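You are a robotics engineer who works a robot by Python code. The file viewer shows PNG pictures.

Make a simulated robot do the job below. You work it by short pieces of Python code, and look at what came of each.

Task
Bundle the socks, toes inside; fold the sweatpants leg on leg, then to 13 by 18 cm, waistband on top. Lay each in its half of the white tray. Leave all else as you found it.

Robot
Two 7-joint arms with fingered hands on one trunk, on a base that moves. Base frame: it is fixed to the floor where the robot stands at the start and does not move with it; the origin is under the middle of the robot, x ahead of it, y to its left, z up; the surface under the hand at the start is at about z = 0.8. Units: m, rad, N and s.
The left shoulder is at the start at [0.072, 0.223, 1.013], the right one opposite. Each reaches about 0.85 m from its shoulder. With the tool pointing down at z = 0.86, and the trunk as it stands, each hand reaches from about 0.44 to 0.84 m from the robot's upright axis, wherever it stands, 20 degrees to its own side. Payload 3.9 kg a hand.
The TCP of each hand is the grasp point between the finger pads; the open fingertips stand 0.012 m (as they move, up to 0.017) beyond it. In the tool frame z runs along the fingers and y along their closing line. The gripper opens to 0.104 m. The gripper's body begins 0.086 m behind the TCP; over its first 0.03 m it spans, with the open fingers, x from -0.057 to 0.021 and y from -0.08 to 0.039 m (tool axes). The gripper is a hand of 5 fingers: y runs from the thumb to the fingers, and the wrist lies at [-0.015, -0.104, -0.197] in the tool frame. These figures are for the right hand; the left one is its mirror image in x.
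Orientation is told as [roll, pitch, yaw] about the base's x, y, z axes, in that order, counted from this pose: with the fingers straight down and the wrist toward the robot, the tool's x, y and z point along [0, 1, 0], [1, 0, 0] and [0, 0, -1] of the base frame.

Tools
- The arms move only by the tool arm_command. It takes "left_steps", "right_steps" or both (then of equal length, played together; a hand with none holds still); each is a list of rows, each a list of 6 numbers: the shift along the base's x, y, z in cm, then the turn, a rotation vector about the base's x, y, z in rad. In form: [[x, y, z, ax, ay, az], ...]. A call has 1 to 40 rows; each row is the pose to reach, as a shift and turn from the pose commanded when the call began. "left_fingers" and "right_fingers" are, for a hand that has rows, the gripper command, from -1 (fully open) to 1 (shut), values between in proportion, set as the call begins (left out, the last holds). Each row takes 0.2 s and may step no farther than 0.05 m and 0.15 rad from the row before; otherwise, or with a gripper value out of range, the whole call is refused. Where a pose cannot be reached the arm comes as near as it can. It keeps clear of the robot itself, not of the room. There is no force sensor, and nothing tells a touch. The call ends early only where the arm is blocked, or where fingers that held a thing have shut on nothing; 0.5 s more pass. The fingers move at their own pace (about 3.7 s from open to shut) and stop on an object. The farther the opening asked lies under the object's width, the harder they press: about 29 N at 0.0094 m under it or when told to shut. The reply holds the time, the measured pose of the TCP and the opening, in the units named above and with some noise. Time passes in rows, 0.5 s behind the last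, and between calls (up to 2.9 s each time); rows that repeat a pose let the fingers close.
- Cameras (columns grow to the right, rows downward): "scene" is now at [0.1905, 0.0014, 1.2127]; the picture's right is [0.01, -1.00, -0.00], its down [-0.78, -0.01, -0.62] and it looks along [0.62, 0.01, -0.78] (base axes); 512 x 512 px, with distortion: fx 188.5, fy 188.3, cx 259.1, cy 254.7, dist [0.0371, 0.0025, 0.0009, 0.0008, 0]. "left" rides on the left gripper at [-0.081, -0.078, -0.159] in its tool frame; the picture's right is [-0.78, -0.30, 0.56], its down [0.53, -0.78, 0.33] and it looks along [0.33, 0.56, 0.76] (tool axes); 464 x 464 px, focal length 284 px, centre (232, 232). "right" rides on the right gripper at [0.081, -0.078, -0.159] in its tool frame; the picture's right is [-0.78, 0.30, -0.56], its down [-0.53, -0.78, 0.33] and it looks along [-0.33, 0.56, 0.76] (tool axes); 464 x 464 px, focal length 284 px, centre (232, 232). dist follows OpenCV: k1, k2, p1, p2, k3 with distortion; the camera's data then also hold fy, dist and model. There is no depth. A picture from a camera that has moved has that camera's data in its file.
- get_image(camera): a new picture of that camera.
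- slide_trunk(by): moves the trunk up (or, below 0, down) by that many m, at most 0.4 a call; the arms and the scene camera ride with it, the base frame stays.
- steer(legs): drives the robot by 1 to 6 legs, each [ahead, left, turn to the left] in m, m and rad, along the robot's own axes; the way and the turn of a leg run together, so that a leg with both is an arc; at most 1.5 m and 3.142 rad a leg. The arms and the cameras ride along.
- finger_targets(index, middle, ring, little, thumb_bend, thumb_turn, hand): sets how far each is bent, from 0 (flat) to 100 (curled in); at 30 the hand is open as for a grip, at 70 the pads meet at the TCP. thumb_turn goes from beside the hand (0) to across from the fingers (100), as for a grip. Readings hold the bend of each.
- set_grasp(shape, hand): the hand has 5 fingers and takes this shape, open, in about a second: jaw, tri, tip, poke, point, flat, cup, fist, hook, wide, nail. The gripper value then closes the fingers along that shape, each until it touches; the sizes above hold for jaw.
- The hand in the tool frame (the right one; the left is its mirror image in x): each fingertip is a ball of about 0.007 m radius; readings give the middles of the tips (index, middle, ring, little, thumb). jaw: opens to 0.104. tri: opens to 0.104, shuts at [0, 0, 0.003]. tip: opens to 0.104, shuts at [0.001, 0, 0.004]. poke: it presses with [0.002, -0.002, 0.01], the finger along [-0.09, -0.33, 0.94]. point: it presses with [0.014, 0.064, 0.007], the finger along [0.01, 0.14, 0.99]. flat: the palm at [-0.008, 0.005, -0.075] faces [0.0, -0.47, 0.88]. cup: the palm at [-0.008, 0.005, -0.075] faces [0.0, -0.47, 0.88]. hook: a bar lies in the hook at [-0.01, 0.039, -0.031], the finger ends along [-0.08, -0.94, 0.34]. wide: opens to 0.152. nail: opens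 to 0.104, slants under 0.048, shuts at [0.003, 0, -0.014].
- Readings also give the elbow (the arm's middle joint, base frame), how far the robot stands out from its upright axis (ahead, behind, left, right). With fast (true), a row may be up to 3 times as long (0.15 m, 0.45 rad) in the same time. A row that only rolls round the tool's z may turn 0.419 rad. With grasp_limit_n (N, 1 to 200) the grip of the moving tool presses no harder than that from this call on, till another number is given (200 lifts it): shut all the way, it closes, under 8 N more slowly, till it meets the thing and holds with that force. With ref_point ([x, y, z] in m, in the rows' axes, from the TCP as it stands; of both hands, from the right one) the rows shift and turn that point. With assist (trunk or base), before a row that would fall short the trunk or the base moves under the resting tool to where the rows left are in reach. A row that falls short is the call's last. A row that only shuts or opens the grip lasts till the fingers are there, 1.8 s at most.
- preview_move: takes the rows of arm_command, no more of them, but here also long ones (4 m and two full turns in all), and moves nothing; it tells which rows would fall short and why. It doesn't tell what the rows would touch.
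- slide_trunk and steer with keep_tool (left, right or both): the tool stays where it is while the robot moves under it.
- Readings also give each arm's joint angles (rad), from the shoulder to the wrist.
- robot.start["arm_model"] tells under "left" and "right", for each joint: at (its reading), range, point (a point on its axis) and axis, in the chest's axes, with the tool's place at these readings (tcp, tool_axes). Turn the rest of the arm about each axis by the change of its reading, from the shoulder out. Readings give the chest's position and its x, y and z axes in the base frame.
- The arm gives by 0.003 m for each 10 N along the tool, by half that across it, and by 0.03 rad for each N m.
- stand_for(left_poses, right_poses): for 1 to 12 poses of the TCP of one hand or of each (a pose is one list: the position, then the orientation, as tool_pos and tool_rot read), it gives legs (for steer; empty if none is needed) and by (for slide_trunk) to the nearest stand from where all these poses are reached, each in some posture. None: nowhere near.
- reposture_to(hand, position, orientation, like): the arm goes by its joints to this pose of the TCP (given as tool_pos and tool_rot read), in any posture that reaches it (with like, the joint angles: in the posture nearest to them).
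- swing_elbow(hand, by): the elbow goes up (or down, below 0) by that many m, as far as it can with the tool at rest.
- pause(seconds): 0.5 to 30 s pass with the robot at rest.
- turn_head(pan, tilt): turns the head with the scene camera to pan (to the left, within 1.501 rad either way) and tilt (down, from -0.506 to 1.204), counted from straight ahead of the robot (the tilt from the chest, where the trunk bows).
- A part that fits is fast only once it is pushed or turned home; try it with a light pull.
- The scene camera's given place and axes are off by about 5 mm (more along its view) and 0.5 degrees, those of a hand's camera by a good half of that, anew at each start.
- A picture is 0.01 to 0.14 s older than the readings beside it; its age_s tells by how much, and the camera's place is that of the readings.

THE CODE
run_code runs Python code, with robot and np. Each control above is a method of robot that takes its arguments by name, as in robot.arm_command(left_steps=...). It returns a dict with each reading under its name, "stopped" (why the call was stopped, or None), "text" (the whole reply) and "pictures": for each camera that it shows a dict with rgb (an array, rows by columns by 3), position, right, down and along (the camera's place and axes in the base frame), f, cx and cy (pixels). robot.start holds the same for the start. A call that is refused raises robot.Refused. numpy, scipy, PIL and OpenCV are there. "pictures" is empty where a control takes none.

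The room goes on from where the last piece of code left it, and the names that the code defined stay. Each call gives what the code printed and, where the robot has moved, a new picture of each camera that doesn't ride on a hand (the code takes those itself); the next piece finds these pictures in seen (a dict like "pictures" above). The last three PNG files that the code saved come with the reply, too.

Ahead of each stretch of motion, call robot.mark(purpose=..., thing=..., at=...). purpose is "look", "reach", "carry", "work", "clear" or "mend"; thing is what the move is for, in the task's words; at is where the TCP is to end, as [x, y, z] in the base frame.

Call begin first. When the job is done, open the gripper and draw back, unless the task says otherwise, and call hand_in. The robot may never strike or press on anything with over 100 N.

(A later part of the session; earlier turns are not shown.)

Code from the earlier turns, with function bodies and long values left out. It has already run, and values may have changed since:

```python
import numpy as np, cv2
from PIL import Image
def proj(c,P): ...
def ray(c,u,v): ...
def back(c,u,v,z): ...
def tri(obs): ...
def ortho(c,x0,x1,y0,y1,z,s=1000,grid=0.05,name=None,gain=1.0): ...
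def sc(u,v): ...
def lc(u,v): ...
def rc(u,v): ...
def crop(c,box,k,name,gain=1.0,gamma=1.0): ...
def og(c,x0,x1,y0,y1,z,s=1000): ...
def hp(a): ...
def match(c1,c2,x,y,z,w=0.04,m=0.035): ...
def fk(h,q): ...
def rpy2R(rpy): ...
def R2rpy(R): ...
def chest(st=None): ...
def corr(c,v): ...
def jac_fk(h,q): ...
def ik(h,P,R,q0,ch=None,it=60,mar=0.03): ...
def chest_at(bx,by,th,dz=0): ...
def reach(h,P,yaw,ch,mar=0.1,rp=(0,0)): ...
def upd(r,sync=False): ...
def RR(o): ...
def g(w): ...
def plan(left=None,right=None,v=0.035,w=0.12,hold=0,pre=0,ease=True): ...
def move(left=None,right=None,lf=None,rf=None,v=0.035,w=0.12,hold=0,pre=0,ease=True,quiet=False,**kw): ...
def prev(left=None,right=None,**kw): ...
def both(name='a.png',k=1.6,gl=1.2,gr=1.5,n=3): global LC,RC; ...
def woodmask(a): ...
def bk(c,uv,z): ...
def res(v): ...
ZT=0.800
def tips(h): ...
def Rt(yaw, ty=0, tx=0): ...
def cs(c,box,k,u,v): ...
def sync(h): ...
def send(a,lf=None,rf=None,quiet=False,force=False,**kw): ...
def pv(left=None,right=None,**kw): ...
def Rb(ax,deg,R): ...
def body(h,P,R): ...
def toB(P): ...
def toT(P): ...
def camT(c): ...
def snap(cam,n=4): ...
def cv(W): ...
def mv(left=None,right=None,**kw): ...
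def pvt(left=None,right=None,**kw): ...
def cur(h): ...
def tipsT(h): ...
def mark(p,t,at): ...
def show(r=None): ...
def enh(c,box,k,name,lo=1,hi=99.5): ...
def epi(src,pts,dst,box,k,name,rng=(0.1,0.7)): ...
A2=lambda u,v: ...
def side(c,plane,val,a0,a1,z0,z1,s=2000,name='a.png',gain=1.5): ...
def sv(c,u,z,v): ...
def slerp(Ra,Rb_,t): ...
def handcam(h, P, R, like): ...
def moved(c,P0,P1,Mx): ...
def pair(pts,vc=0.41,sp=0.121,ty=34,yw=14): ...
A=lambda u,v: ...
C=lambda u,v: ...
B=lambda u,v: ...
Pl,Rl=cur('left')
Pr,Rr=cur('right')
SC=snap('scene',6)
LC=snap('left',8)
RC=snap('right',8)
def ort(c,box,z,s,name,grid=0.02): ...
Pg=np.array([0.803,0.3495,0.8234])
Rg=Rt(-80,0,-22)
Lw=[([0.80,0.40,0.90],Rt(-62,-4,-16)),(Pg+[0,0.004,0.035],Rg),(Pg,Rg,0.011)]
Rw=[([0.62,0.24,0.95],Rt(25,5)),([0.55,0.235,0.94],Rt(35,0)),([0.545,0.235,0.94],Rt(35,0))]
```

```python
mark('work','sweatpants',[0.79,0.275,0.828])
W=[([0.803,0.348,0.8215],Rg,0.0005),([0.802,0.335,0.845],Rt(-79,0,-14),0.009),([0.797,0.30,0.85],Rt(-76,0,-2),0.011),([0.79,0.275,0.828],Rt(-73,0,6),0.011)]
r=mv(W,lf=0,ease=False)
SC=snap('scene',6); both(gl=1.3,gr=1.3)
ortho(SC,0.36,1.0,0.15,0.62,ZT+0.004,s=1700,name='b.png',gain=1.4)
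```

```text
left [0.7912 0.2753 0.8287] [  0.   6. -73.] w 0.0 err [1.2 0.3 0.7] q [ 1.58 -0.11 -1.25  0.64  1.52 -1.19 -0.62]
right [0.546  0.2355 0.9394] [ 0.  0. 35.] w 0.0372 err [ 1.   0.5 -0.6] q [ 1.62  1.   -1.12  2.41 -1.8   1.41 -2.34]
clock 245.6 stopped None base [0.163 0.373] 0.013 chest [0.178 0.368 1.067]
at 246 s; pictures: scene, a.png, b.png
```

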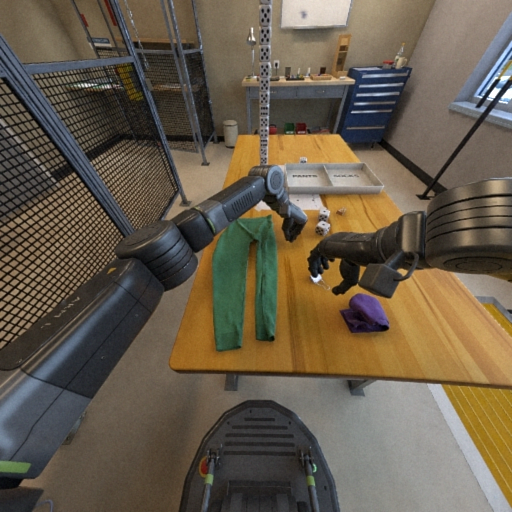

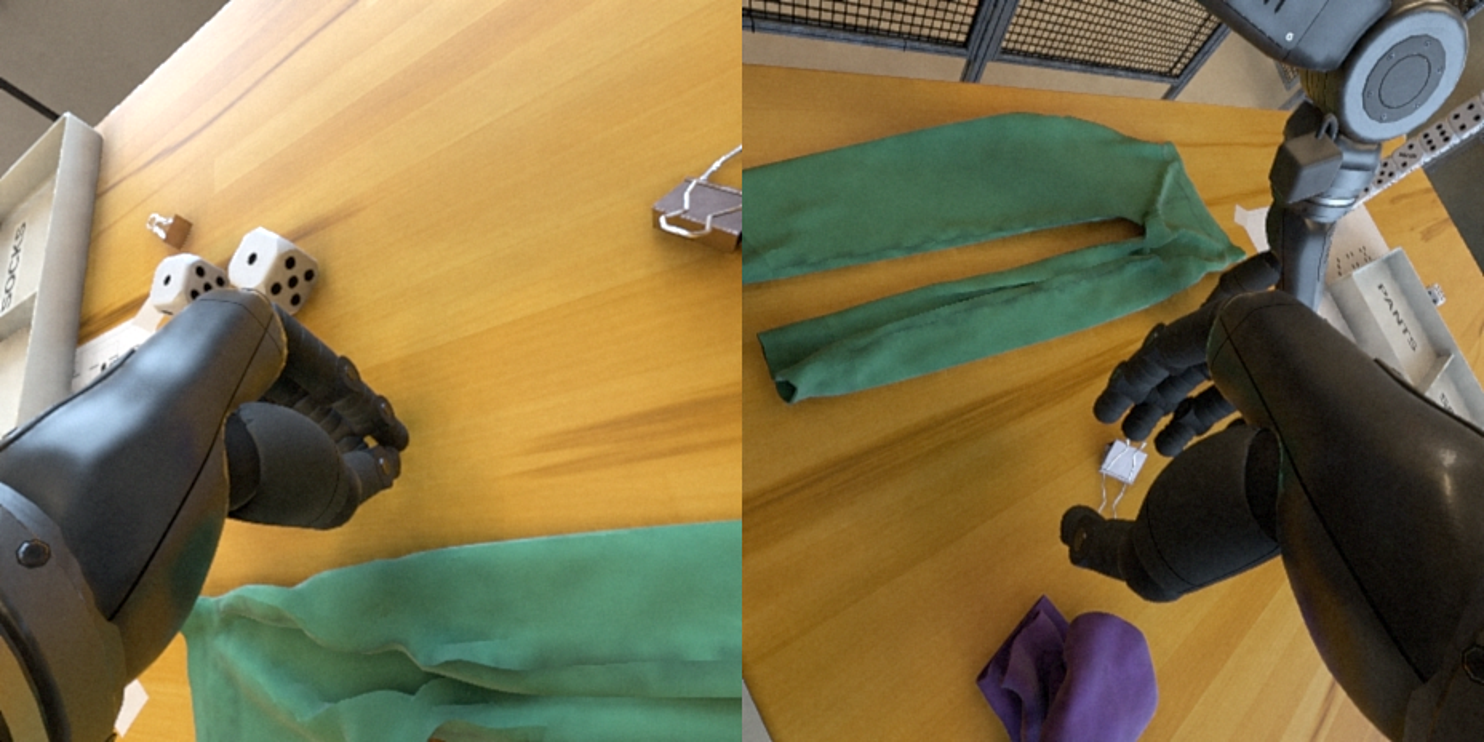

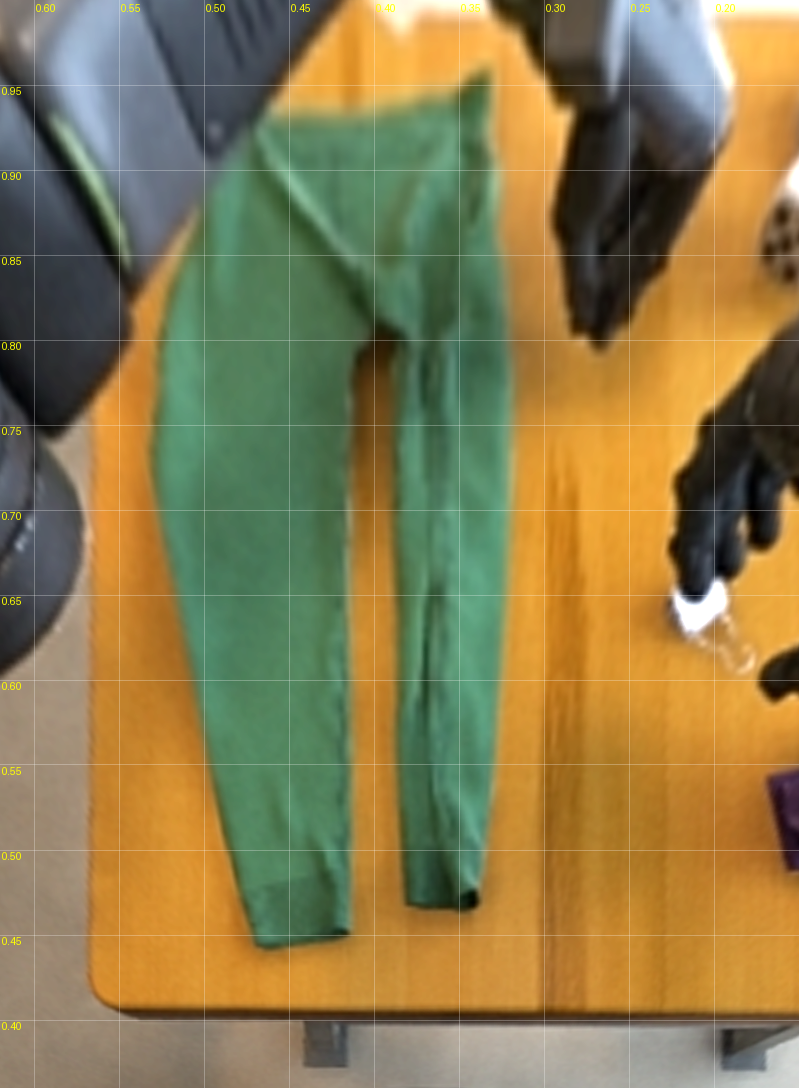

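```python
LC=snap('left',8); RC=snap('right',8)
enh(LC,(100,310,464,464),3.6,'a.png',lo=0.5); enh(RC,(0,60,330,270),4,'b.png',lo=0.5)
a=ort(LC,(0.62,0.97,0.29,0.43),ZT+0.008,3000,None); b=ort(RC,(0.62,0.97,0.29,0.43),ZT+0.008,3000,None)
Image.fromarray(np.hstack([np.array(a),np.array(b)])).save('c.png'); print(LC['position'],RC['position'])
```

```text
[0.69541874 0.31229222 0.99704761] [0.43797413 0.25710052 1.09609575]
at 246 s; pictures: a.png, b.png, c.png
```

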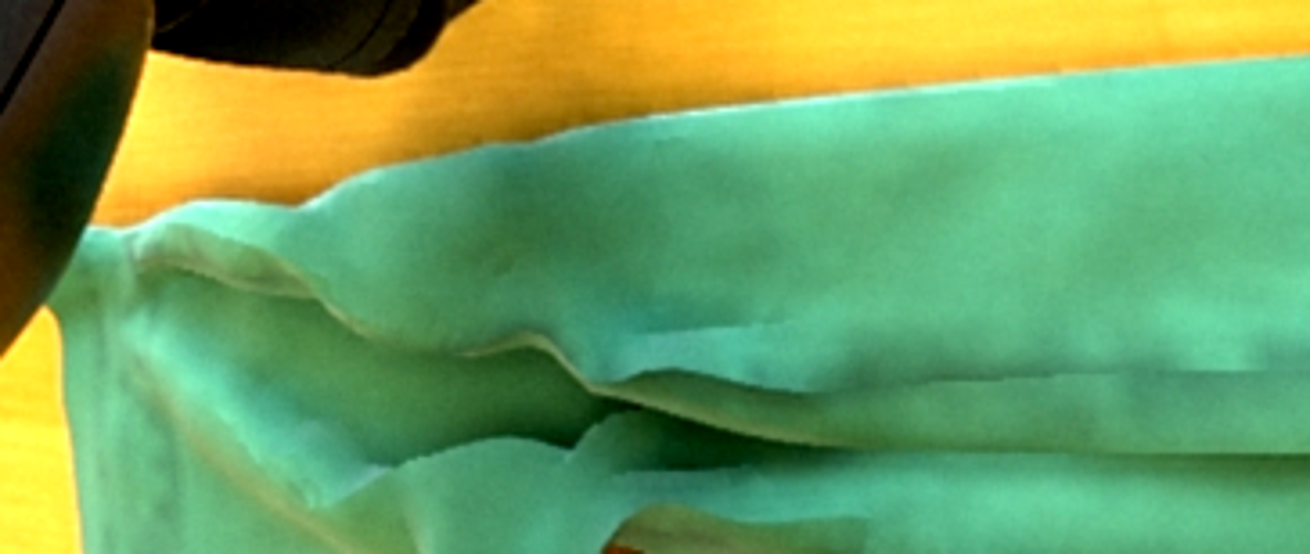

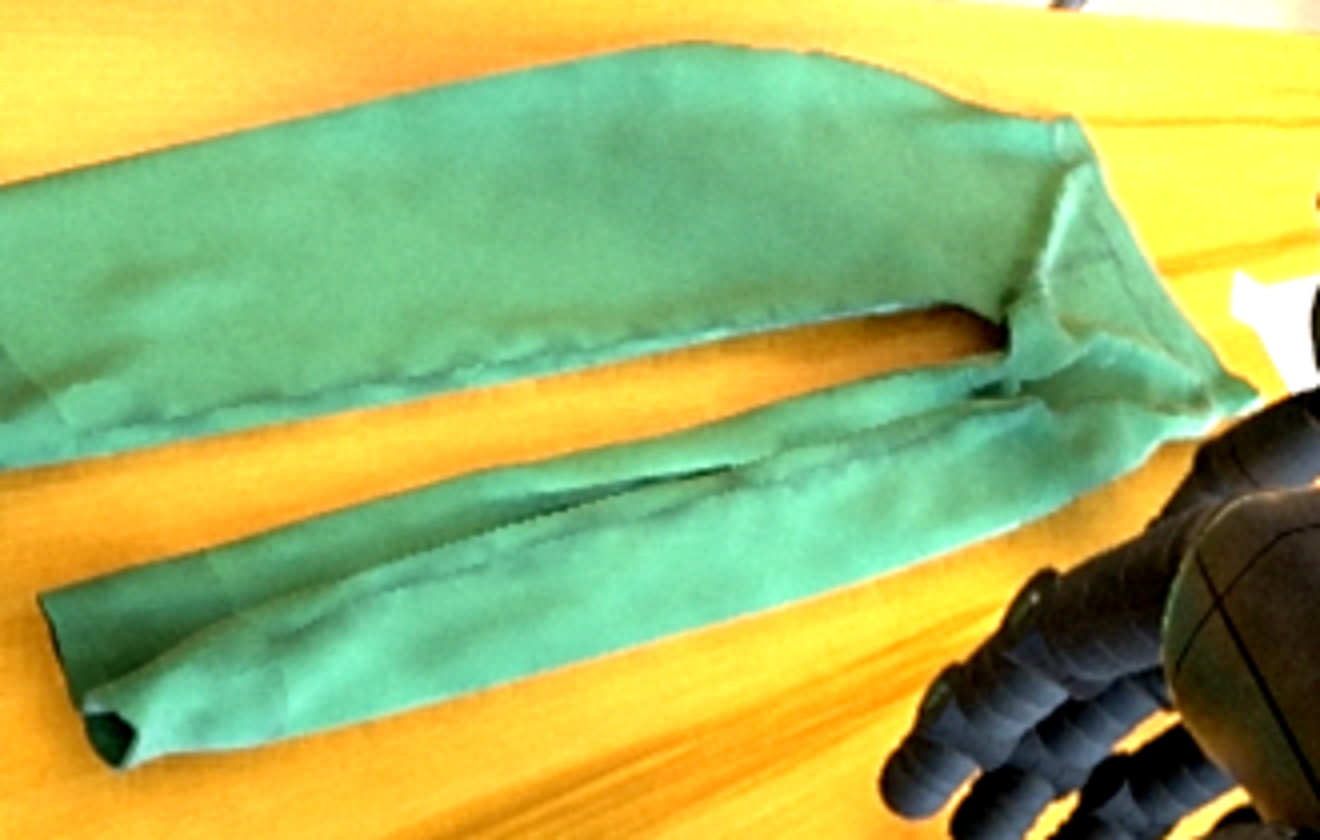

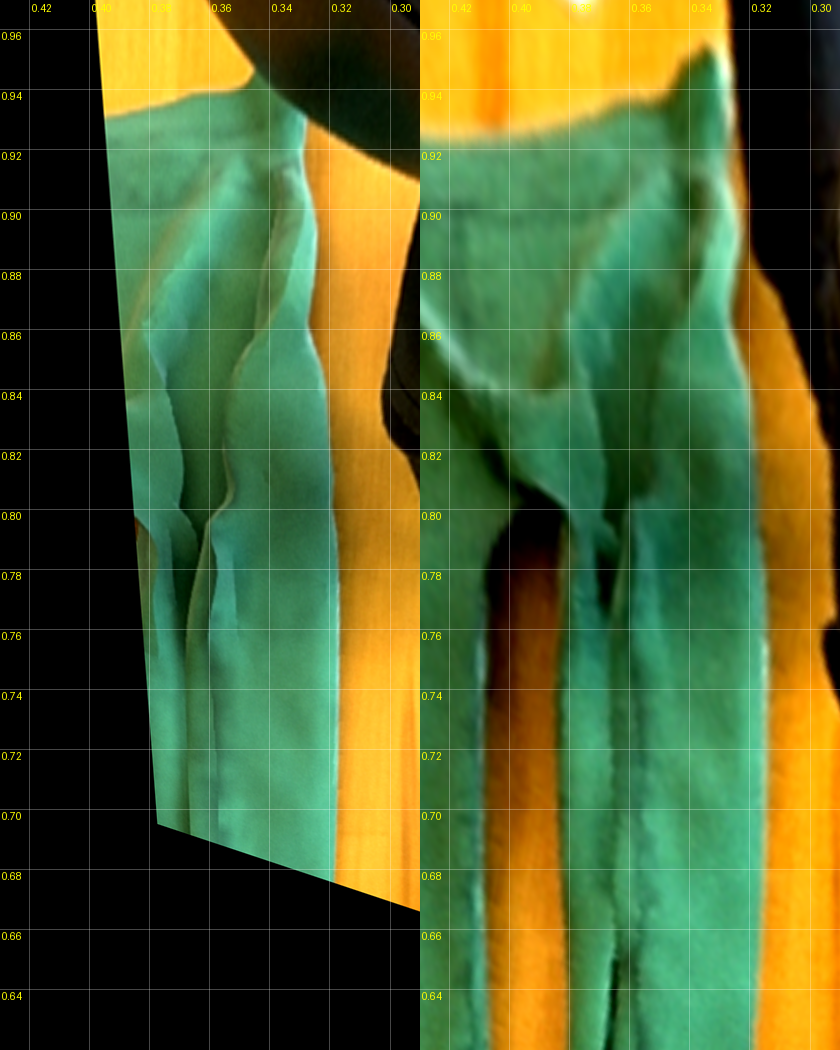

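```python
Rg=Rt(-80,0,-12); Pg=np.array([0.808,0.346,0.8172])
mark('mend','outer edge of the sweatpants leg',Pg)
r=mv([([0.80,0.315,0.85],Rt(-77,0,-4),0.018),(Pg+[0,0.001,0.022],Rg,0.012),(Pg,Rg,0.009)],lf=0.024)
print(tipsT('left'))
r=mv([([0.808,0.336,0.8152],Rg,0.0018),([0.808,0.333,0.835],Rt(-79,0,-8),0.008)],lf=0,ease=False)
both(gl=1.3,gr=1.3)
```

```text
left [0.8084 0.3464 0.8176] [  0. -12. -80.] w 0.0221 err [0.4 0.4 0.4] q [ 1.43  0.17 -1.1   0.81  1.76 -1.11 -0.99]
right [0.5458 0.2354 0.9394] [ 0.  0. 35.] w 0.0372 err [ 0.8  0.4 -0.6] q [ 1.61  1.   -1.12  2.41 -1.8   1.4  -2.34]
clock 247.7 stopped None base [0.163 0.373] 0.013 chest [0.178 0.368 1.067]
[[0.806 0.326 0.818]
 [0.823 0.329 0.817]
 [0.839 0.333 0.822]
 [0.854 0.335 0.834]
 [0.805 0.365 0.811]]
left [0.8091 0.3335 0.8347] [ -0.  -8. -79.] w 0.0 err [ 1.1  0.5 -0.3] q [ 1.49  0.12 -1.13  0.78  1.71 -1.14 -0.9 ]
right [0.5459 0.2355 0.9393] [ 0.  0. 35.] w 0.0372 err [ 0.9  0.5 -0.7] q [ 1.61  1.   -1.12  2.41 -1.8   1.4  -2.34]
clock 250.0 stopped None base [0.163 0.373] 0.013 chest [0.178 0.368 1.067]
at 250 s; pictures: scene, a.png
```

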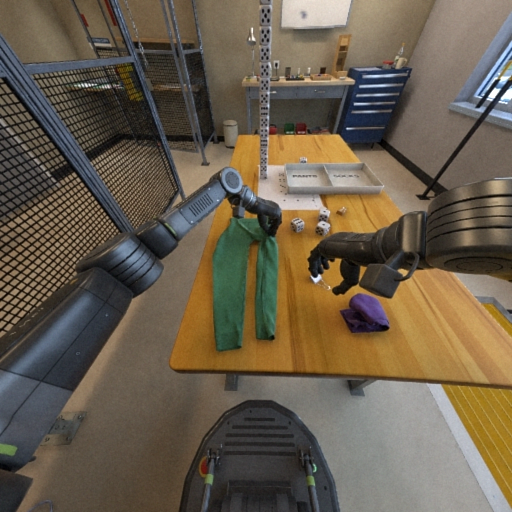

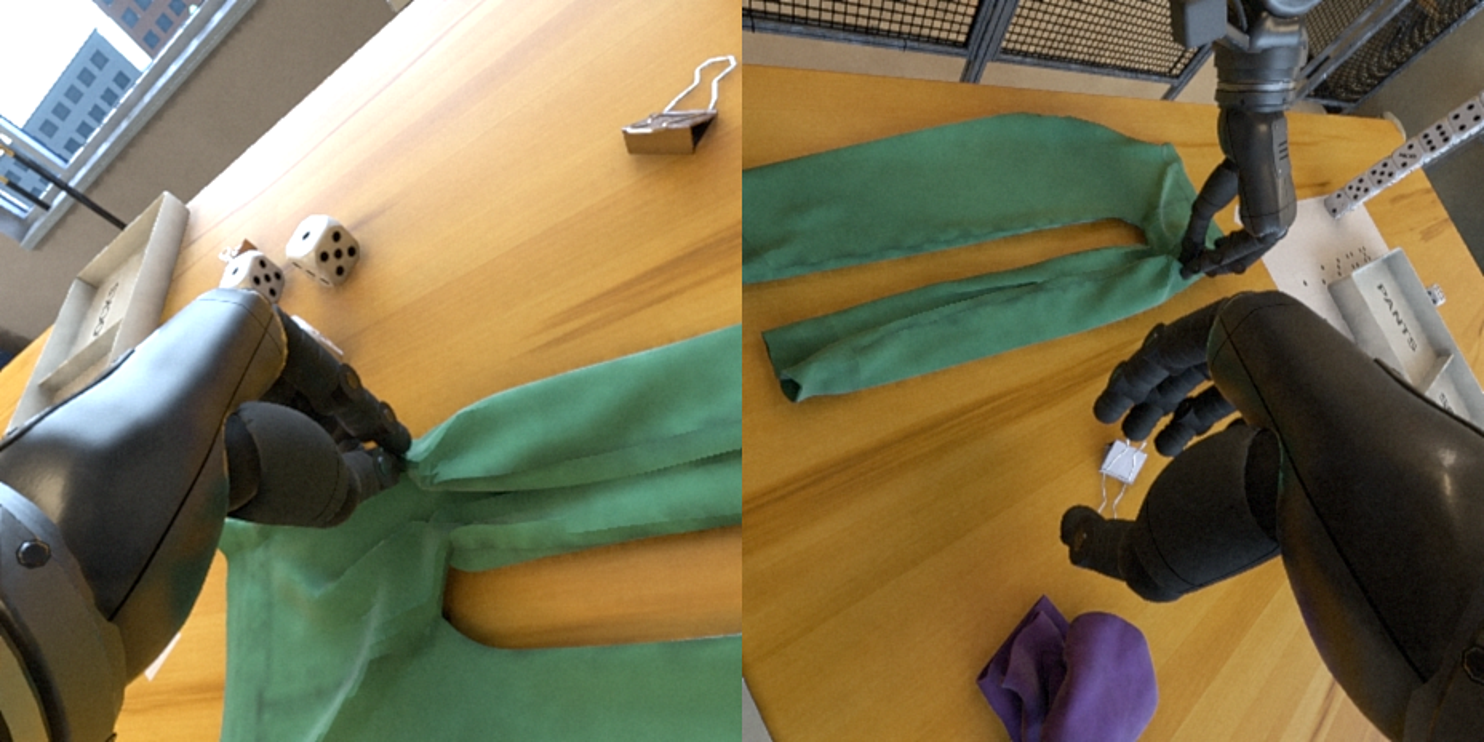

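```python
mark('work','sweatpants',[0.79,0.272,0.828])
W=[([0.804,0.315,0.852],Rt(-77,0,-3),0.011),([0.797,0.29,0.85],Rt(-75,0,3),0.011),([0.79,0.272,0.83],Rt(-73,0,6),0.011)]
r=mv(W)
SC=snap('scene',6); both(gl=1.3,gr=1.3)
ortho(SC,0.36,1.0,0.15,0.62,ZT+0.004,s=1700,name='b.png',gain=1.4)
```

```text
left [0.7912 0.2715 0.8298] [  0.   6. -73.] w 0.0 err [ 1.2 -0.5 -0.2] q [ 1.62 -0.11 -1.38  0.62  1.65 -1.15 -0.62]
right [0.5459 0.2354 0.9394] [ 0.  0. 35.] w 0.0372 err [ 0.9  0.4 -0.6] q [ 1.62  1.   -1.12  2.41 -1.8   1.41 -2.34]
clock 252.2 stopped None base [0.163 0.373] 0.013 chest [0.178 0.368 1.067]
at 252 s; pictures: scene, a.png, b.png
```

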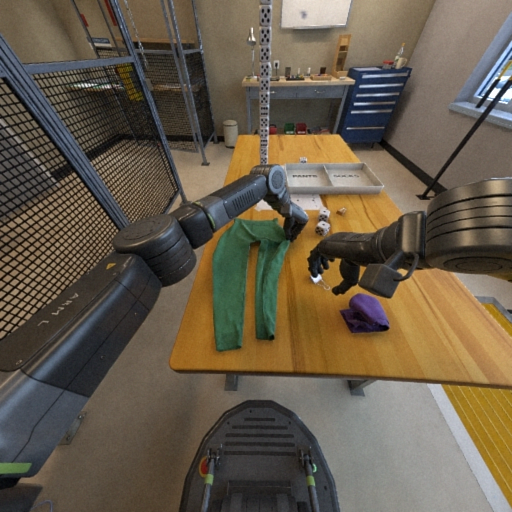

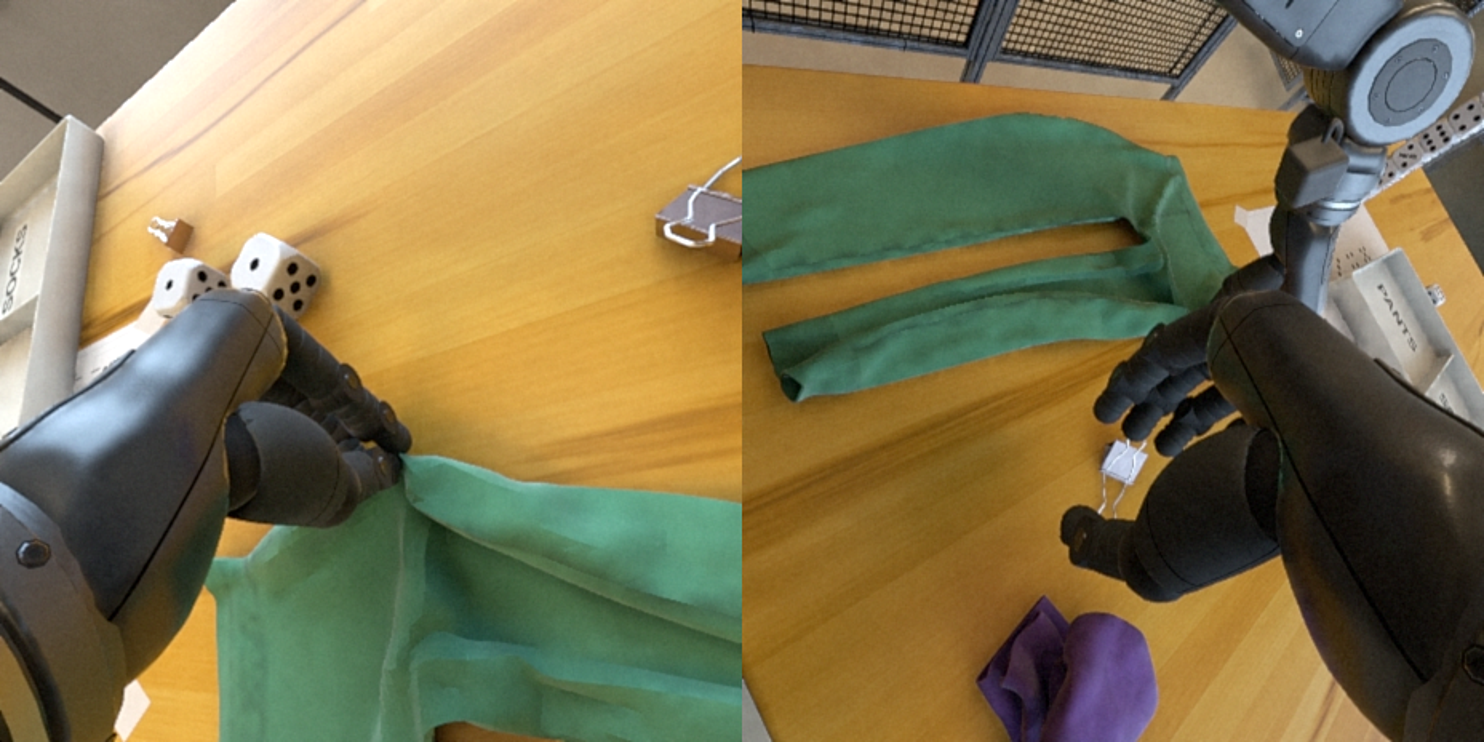

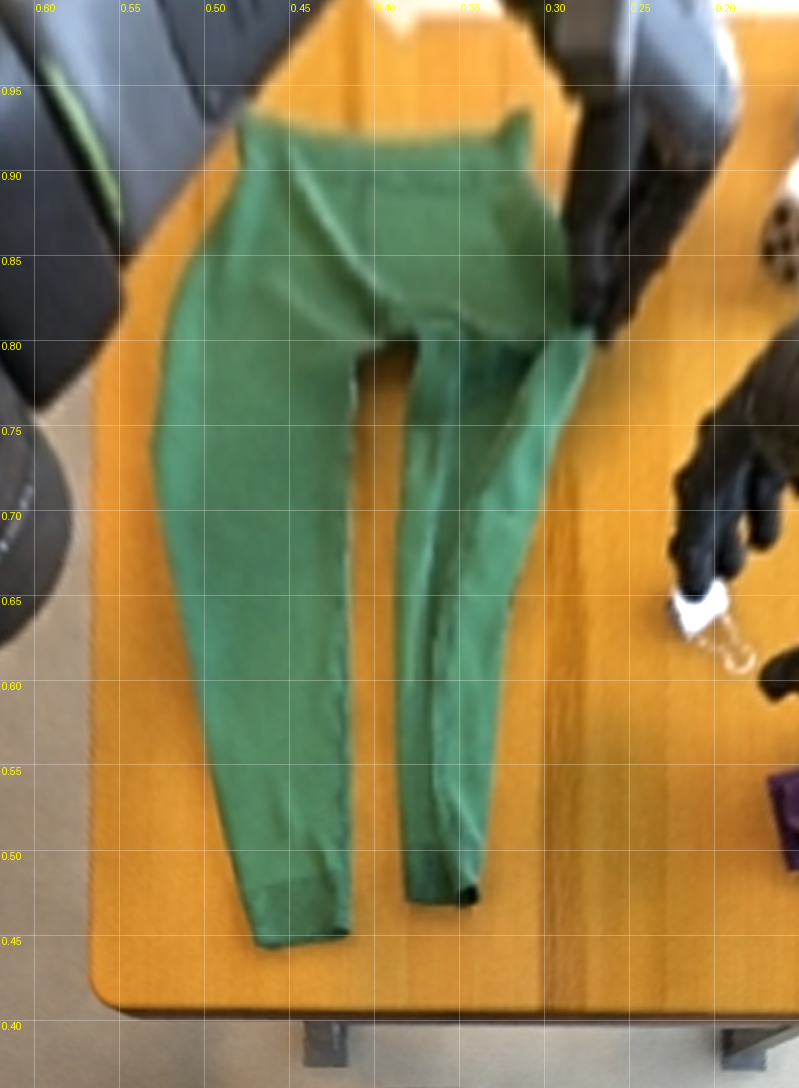

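```python
RC=snap('right',8)
ort(RC,(0.44,0.72,0.28,0.42),ZT+0.008,3600,'a.png')
for y in (60,70,80,90):
    W=[([0.545,0.32,0.90],Rt((y+35)/2+10,0,8)),([0.545,0.35,0.85],Rt(y,0,14)),([0.545,0.35,0.817],Rt(y,0,14))]
    print(y,end=' '); ok=pvt(right=W)
    if ok:
        for tx in (0,-15):
            print('   open',tx,end=' '); pvt(right=W+[([0.535,0.31,0.85],Rt(y-8,0,0)),([0.53,0.27,0.825],Rt(y-16,0,tx))])
        print('   flip',end=' '); pvt(right=W+[([0.54,0.40,0.90],Rt(y,0,20)),([0.54,0.50,0.83],Rt(y,0,35))])
```

```text
60 8 rows: every row is in reach
   open 0 11 rows: every row is in reach
   open -15 13 rows: right hand would fall short: row 13 (row 13: joint 4 at its end (1 is at the shoulder); short by 0.011 m and 0.052 rad; the last pose is in reach with the trunk moved by 0.05 m; with assist the robot looks for a place from which the rows are in reach)
   flip 14 rows: right hand would fall short: row 12, 13, 14 (row 12: the arm would meet the other arm; short by 0.013 m and 0.035 rad; the last pose is in reach with the trunk moved by 0.1 m; with assist the robot looks for a place from which the rows are in reach)
70 8 rows: every row is in reach
   open 0 12 rows: every row is in reach
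   open -15 13 rows: every row is in reach
   flip 15 rows: right hand would fall short: row 13, 14, 15 (row 13: the arm would meet the other arm; short by 0.017 m and 0.035 rad; the last pose is in reach with the trunk moved by 0.1 m; with assist the robot looks for a place from which the rows are in reach)
80 9 rows: right hand would fall short: row 8 (row 8: joint 7 at its end (1 is at the shoulder); short by 0.019 m and 0.017 rad; another posture of the arm reaches the last pose; with assist the robot looks for a place from which the rows are in reach)
90 11 rows: right hand would fall short: row 8, 9, 10, 11 (row 8: joint 7 at its end (1 is at the shoulder); short by 0.018 m and 0.14 rad; another posture of the arm reaches the last pose; with assist the robot looks for a place from which the rows are in reach)
at 252 s; pictures: scene, a.png
```

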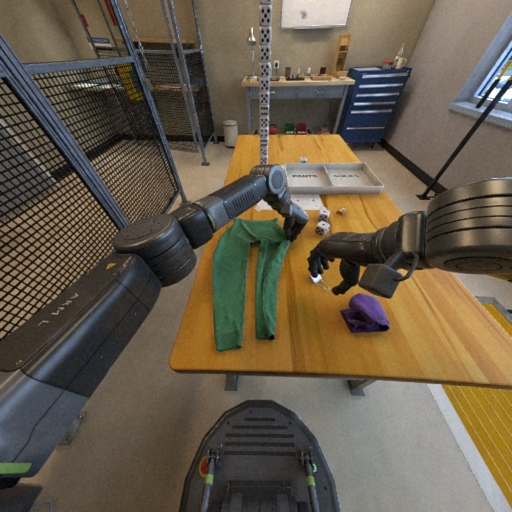

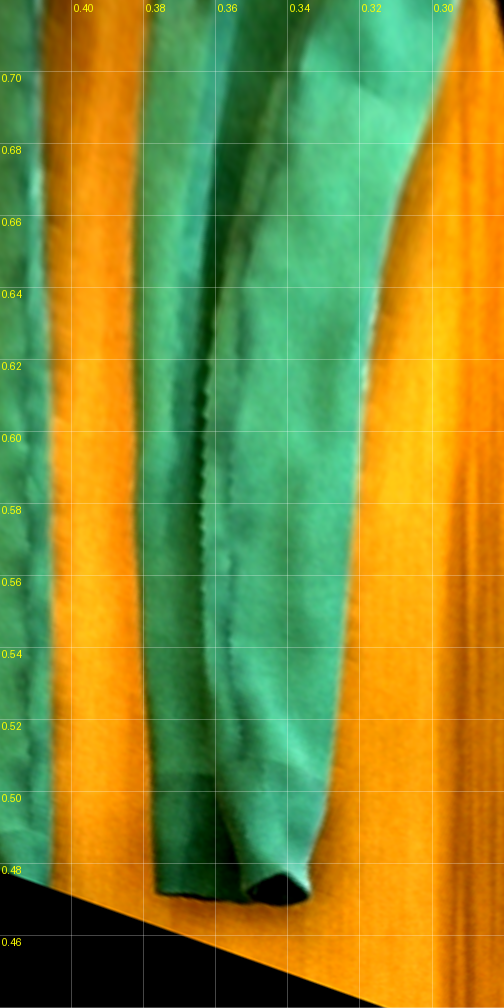

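```python
Rg=Rt(70,0,14); Pg=np.array([0.528,0.359,0.8192])
mark('reach','outer edge of the sweatpants leg',Pg)
r=mv(right=[([0.535,0.325,0.89],Rt(60,0,10)),(Pg+[0,0,0.025],Rg),(Pg,Rg,0.010)],rf=0.028)
print(tipsT('right'))
both(name='b.png',gl=1.3,gr=1.3)
mark('work','sweatpants',[0.515,0.285,0.83])
r=mv(right=[([0.522,0.341,0.816],Rg,0.003),([0.521,0.338,0.835],Rt(68,0,8),0.008)],rf=0,ease=False)
both(gl=1.3,gr=1.3)
```

```text
left [0.7912 0.2724 0.8299] [  0.   6. -73.] w 0.0 err [ 1.2  0.4 -0.1] q [ 1.62 -0.11 -1.38  0.62  1.65 -1.15 -0.62]
right [0.5285 0.3602 0.8187] [ 0. 14. 70.] w 0.029 err [ 0.5  1.2 -0.5] q [ 1.49  0.51 -1.41  2.12 -1.87  1.34 -2.77]
clock 254.6 stopped None base [0.163 0.373] 0.013 chest [0.178 0.369 1.067]
[[0.53  0.38  0.81 ]
 [0.545 0.374 0.81 ]
 [0.562 0.369 0.813]
 [0.578 0.37  0.825]
 [0.521 0.34  0.821]]
left [0.7912 0.2722 0.8297] [  0.   6. -73.] w 0.0 err [ 1.2  0.2 -0.3] q [ 1.62 -0.11 -1.38  0.62  1.65 -1.15 -0.62]
right [0.5217 0.3388 0.8352] [-0.  8. 68.] w 0.0 err [0.7 0.8 0.2] q [ 1.47  0.65 -1.35  2.24 -1.89  1.28 -2.75]
clock 257.0 stopped None base [0.163 0.373] 0.013 chest [0.178 0.368 1.067]
at 258 s; pictures: scene, b.png, a.png
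```

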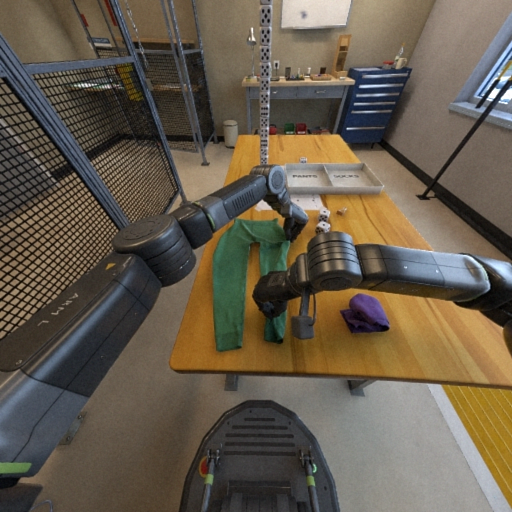

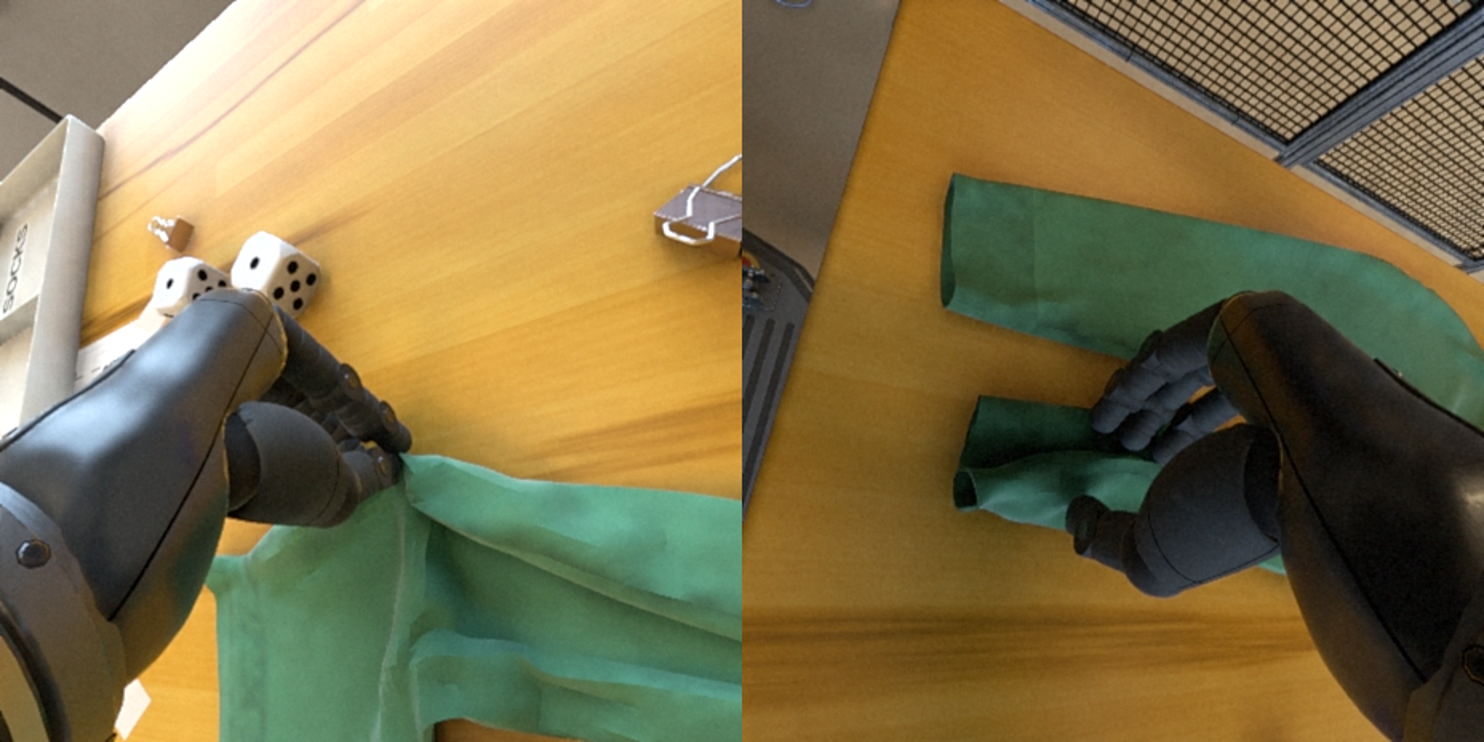

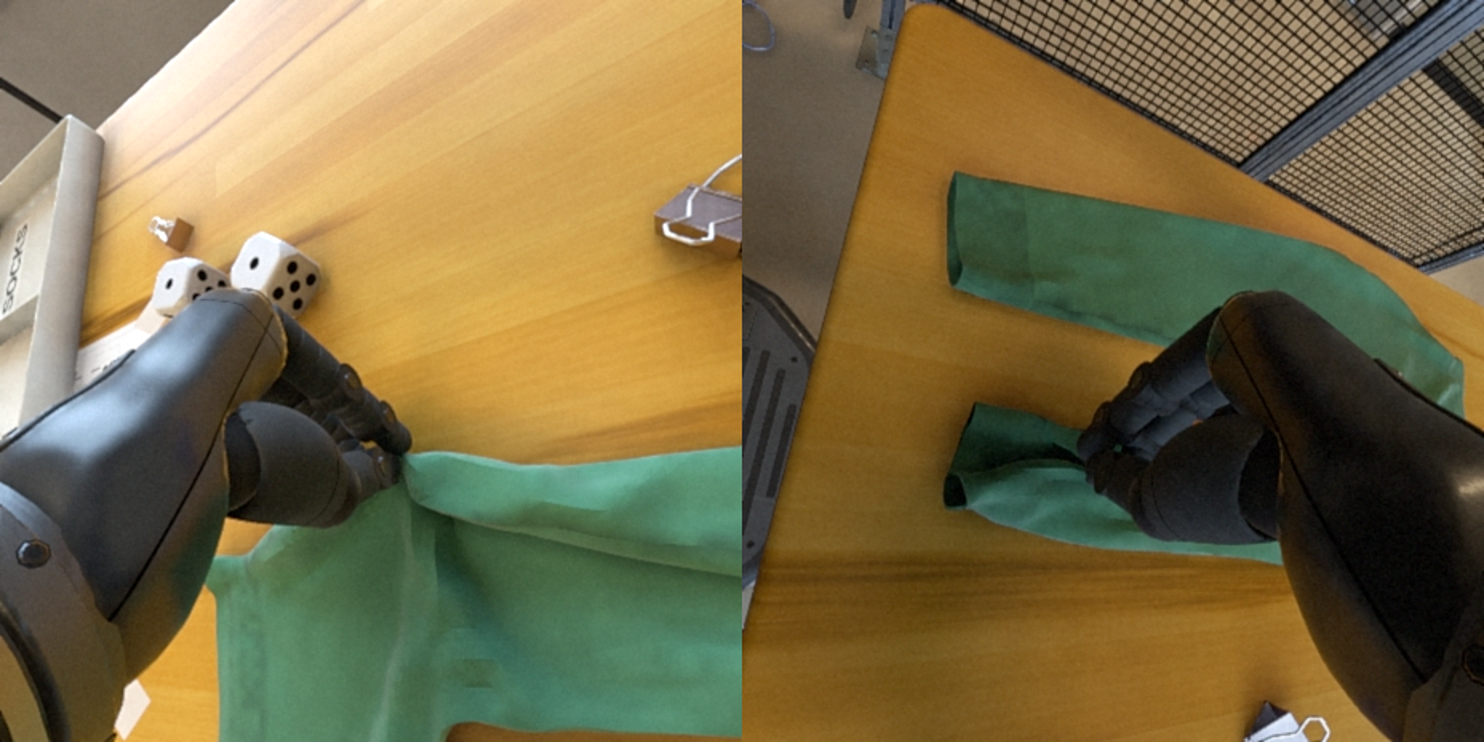

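```python
Lw=[([0.798,0.278,0.85],Rt(-74,0,6)),([0.80,0.272,0.848],Rt(-73,0,10)),([0.80,0.268,0.83],Rt(-72,0,12))]
Rw=[([0.519,0.318,0.858],Rt(64,0,2),0.012),([0.517,0.29,0.853],Rt(60,0,-4),0.012),([0.516,0.268,0.826],Rt(56,0,-10),0.012)]
print(body('left',*Lw[-1][:2]))
r=mv(Lw,Rw)
SC=snap('scene',6); both(gl=1.3,gr=1.3)
ortho(SC,0.36,1.0,0.15,0.62,ZT+0.004,s=1700,name='b.png',gain=1.4)
```

```text
{'wrist': [0.795, 0.33, 1.044], 'cam': [0.71, 0.284, 1.002], 'knI': [0.795, 0.205, 0.889], 'knL': [0.872, 0.235, 0.89], 'pipI': [0.8, 0.209, 0.854], 'pipL': [0.866, 0.234, 0.86], 'thb': [0.775, 0.312, 0.922], 'ring': [0.828, 0.272, 0.829], 'little': [0.843, 0.274, 0.841]}
Traceback (most recent call last):
  File "code84", line 5, in <module>
    r=mv(Lw,Rw)
  File "code45", line 15, in mv
    def mv(left=None,right=None,**kw): return move(cv(left),cv(right),**kw)
                                              ~~~~^^^^^^^^^^^^^^^^^^^^^^^^^
  File "code7", line 64, in move
    return send(plan(left,right,v,w,hold,pre,ease),lf,rf,quiet,**kw)
  File "code30", line 9, in send
    if not t.startswith('every row'): raise RuntimeError(t)
                                      ^^^^^^^^^^^^^^^^^^^^^
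RuntimeError: left hand would fall short: row 7, 8, 9 (row 7: the arm is stretched; short by 0.005 m and 0.017 rad; the last pose is in reach with the trunk moved by -0.05 m; with assist the robot looks for a place from which the rows are in reach)
left fingertips at the last pose, as now bent (base frame): [[0.836, 0.03, 0.825], [0.857, 0.031, 0.825], [0.872, 0.033, 0.829], [0.886, 0.029, 0.841], [0.847, 0.038, 0.828]]
right fingertips at the last pose, as now bent (base frame): [[0.572, 0.122, 0.822], [0.58, 0.106, 0.823], [0.593, 0.093, 0.825], [0.601, 0.081, 0.838], [0.57, 0.111, 0.823]]
at 258 s; pictures: scene
```

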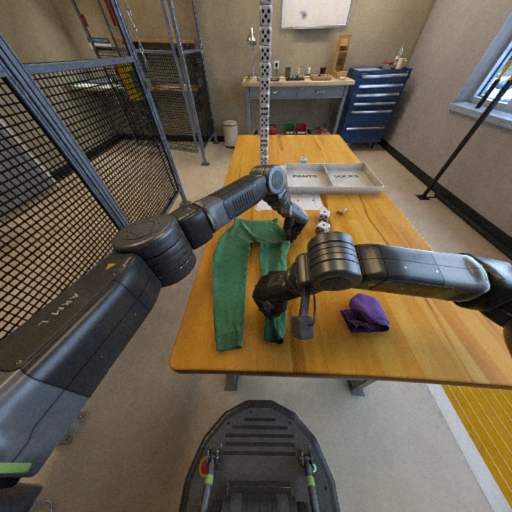

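```python
Lw=[([0.796,0.278,0.85],Rt(-73,0,4)),([0.799,0.273,0.848],Rt(-71,0,5)),([0.80,0.27,0.83],Rt(-69,0,5))]
r=mv(Lw,Rw)
SC=snap('scene',6); both(gl=1.3,gr=1.3)
ortho(SC,0.36,1.0,0.15,0.62,ZT+0.004,s=1700,name='b.png',gain=1.4)
```

```text
left [0.8011 0.2703 0.8296] [ -0.   5. -69.] w 0.0 err [ 1.1  0.3 -0.4] q [ 1.64 -0.13 -1.44  0.57  1.71 -1.1  -0.59]
right [0.5167 0.2687 0.826 ] [  0. -10.  56.] w 0.0 err [0.7 0.7 0. ] q [ 1.2   1.13 -1.26  2.49 -2.16  0.88 -2.69]
clock 260.2 stopped None base [0.163 0.373] 0.013 chest [0.178 0.368 1.067]
at 260 s; pictures: scene, a.png, b.png
```

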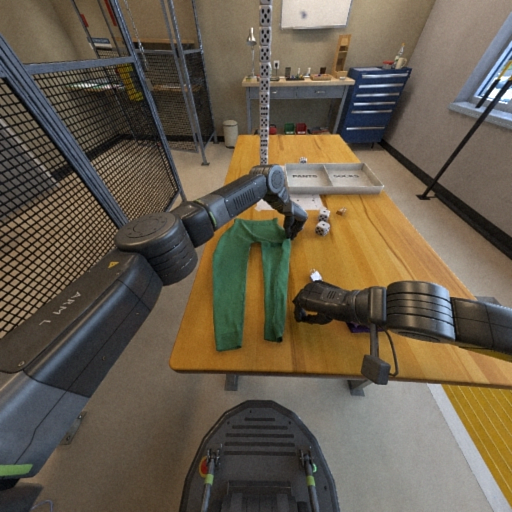

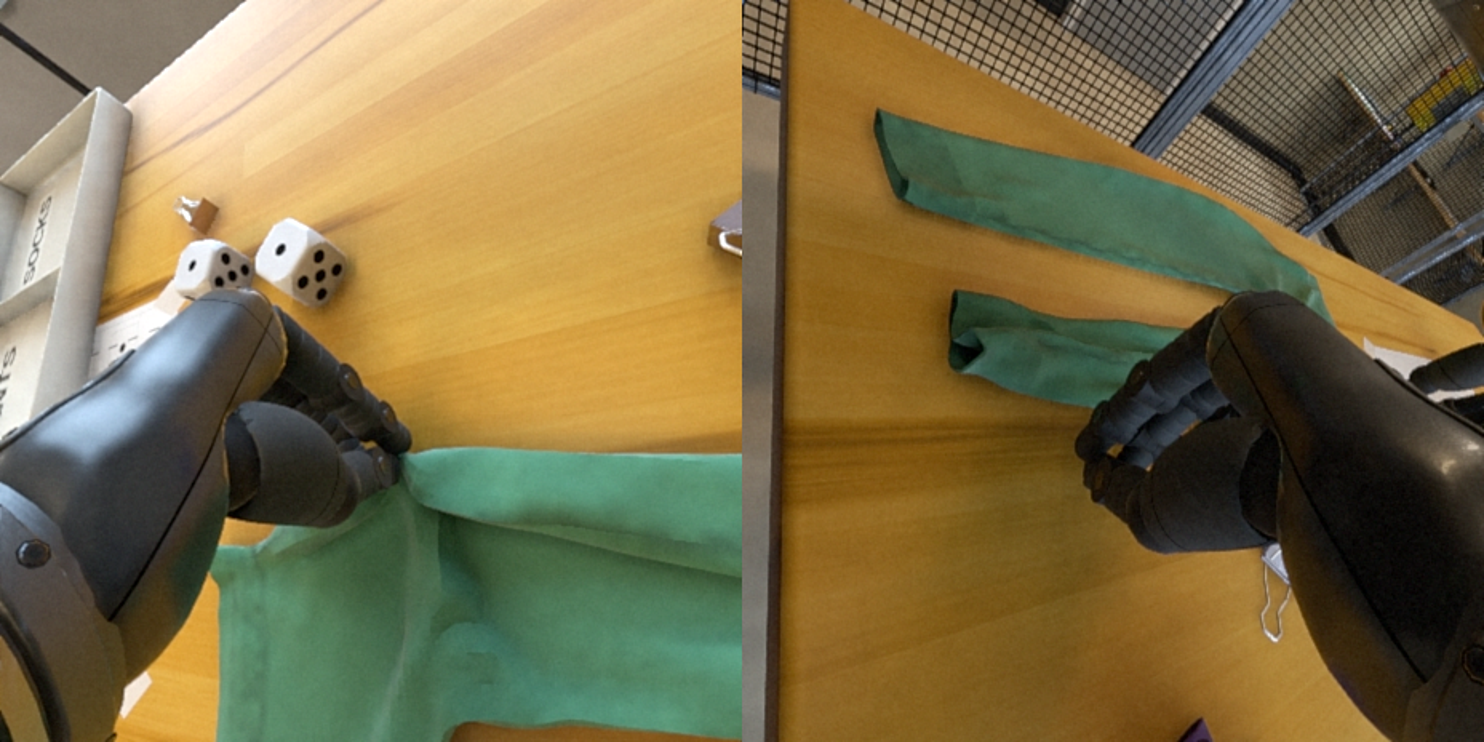

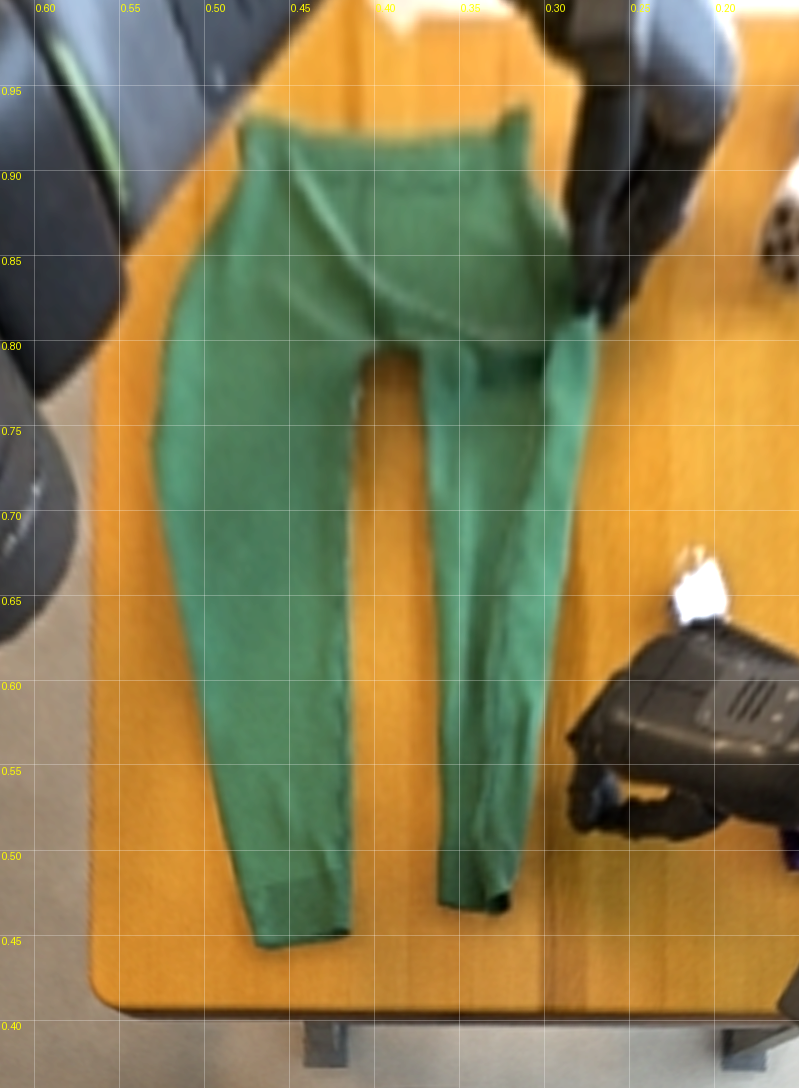

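```python
RC=snap('right',10); SC=snap('scene',10)
enh(RC,(115,165,235,265),9,'a.png',lo=0.5); enh(SC,(250,300,300,350),18,'b.png',lo=0.5)
print(RC['position'],SC['position'])
```

```text
[0.39303794 0.22720595 0.96650676] [0.31546574 0.36921501 1.26303294]
at 260 s; pictures: a.png, b.png
```

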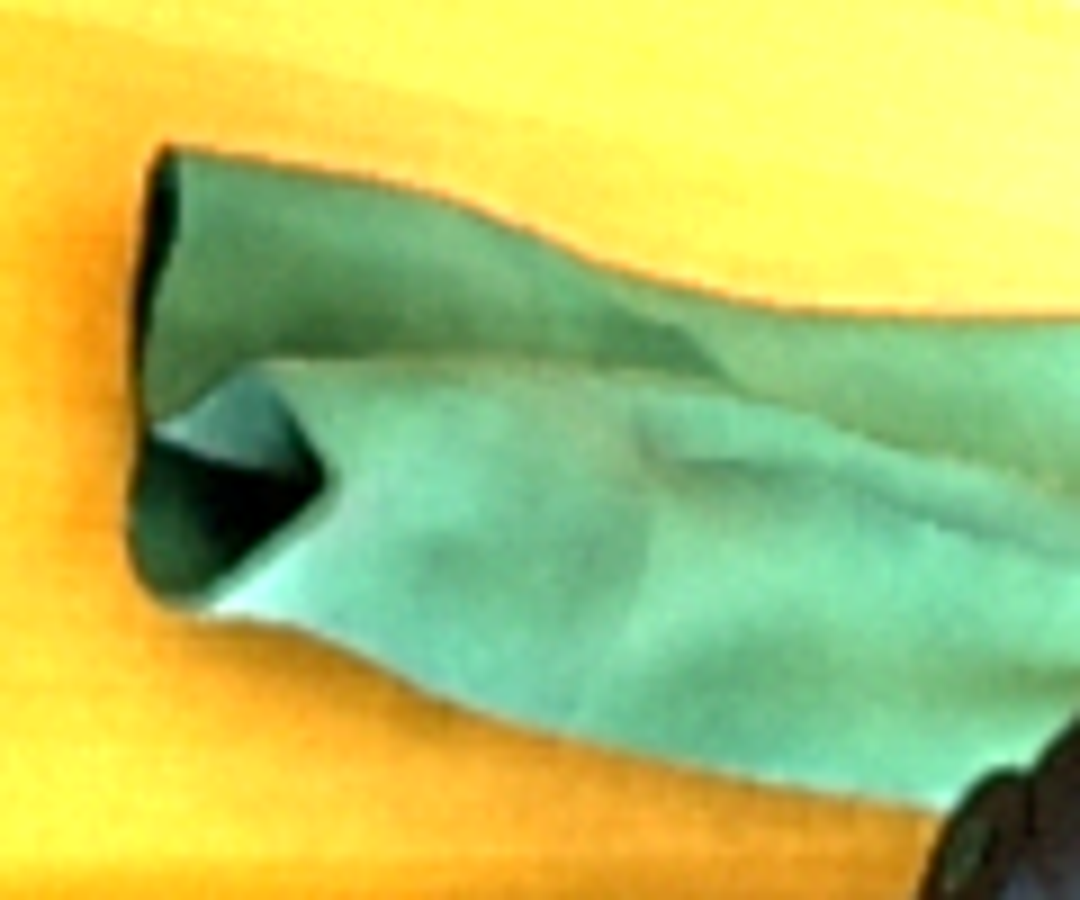

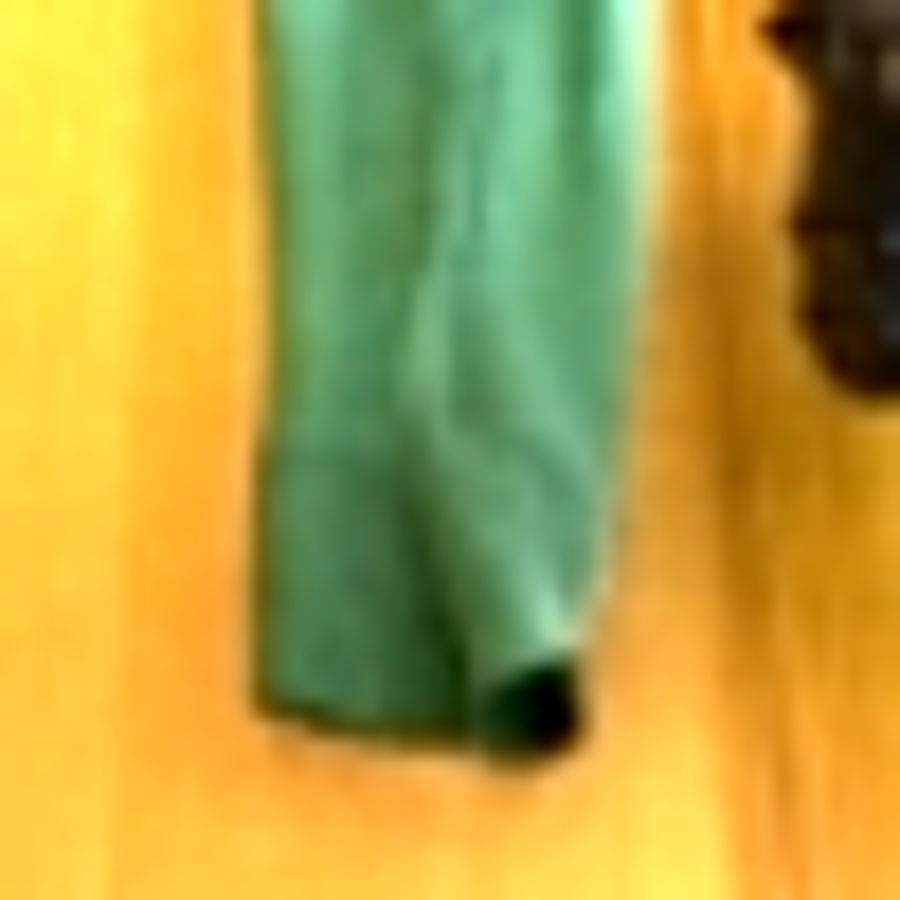

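```python
show()
```

```text
left [0.8011 0.2703 0.8296] [ -0.   5. -69.] w 0.0 err [ 1.1  0.3 -0.4] q [ 1.64 -0.13 -1.44  0.57  1.71 -1.1  -0.59]
right [0.5167 0.2687 0.826 ] [  0. -10.  56.] w 0.0 err [0.7 0.7 0. ] q [ 1.2   1.13 -1.26  2.49 -2.16  0.88 -2.69]
clock 260.2 stopped None base [0.163 0.373] 0.013 chest [0.178 0.368 1.067]
at 260 s; pictures: none, as the robot has not moved
```

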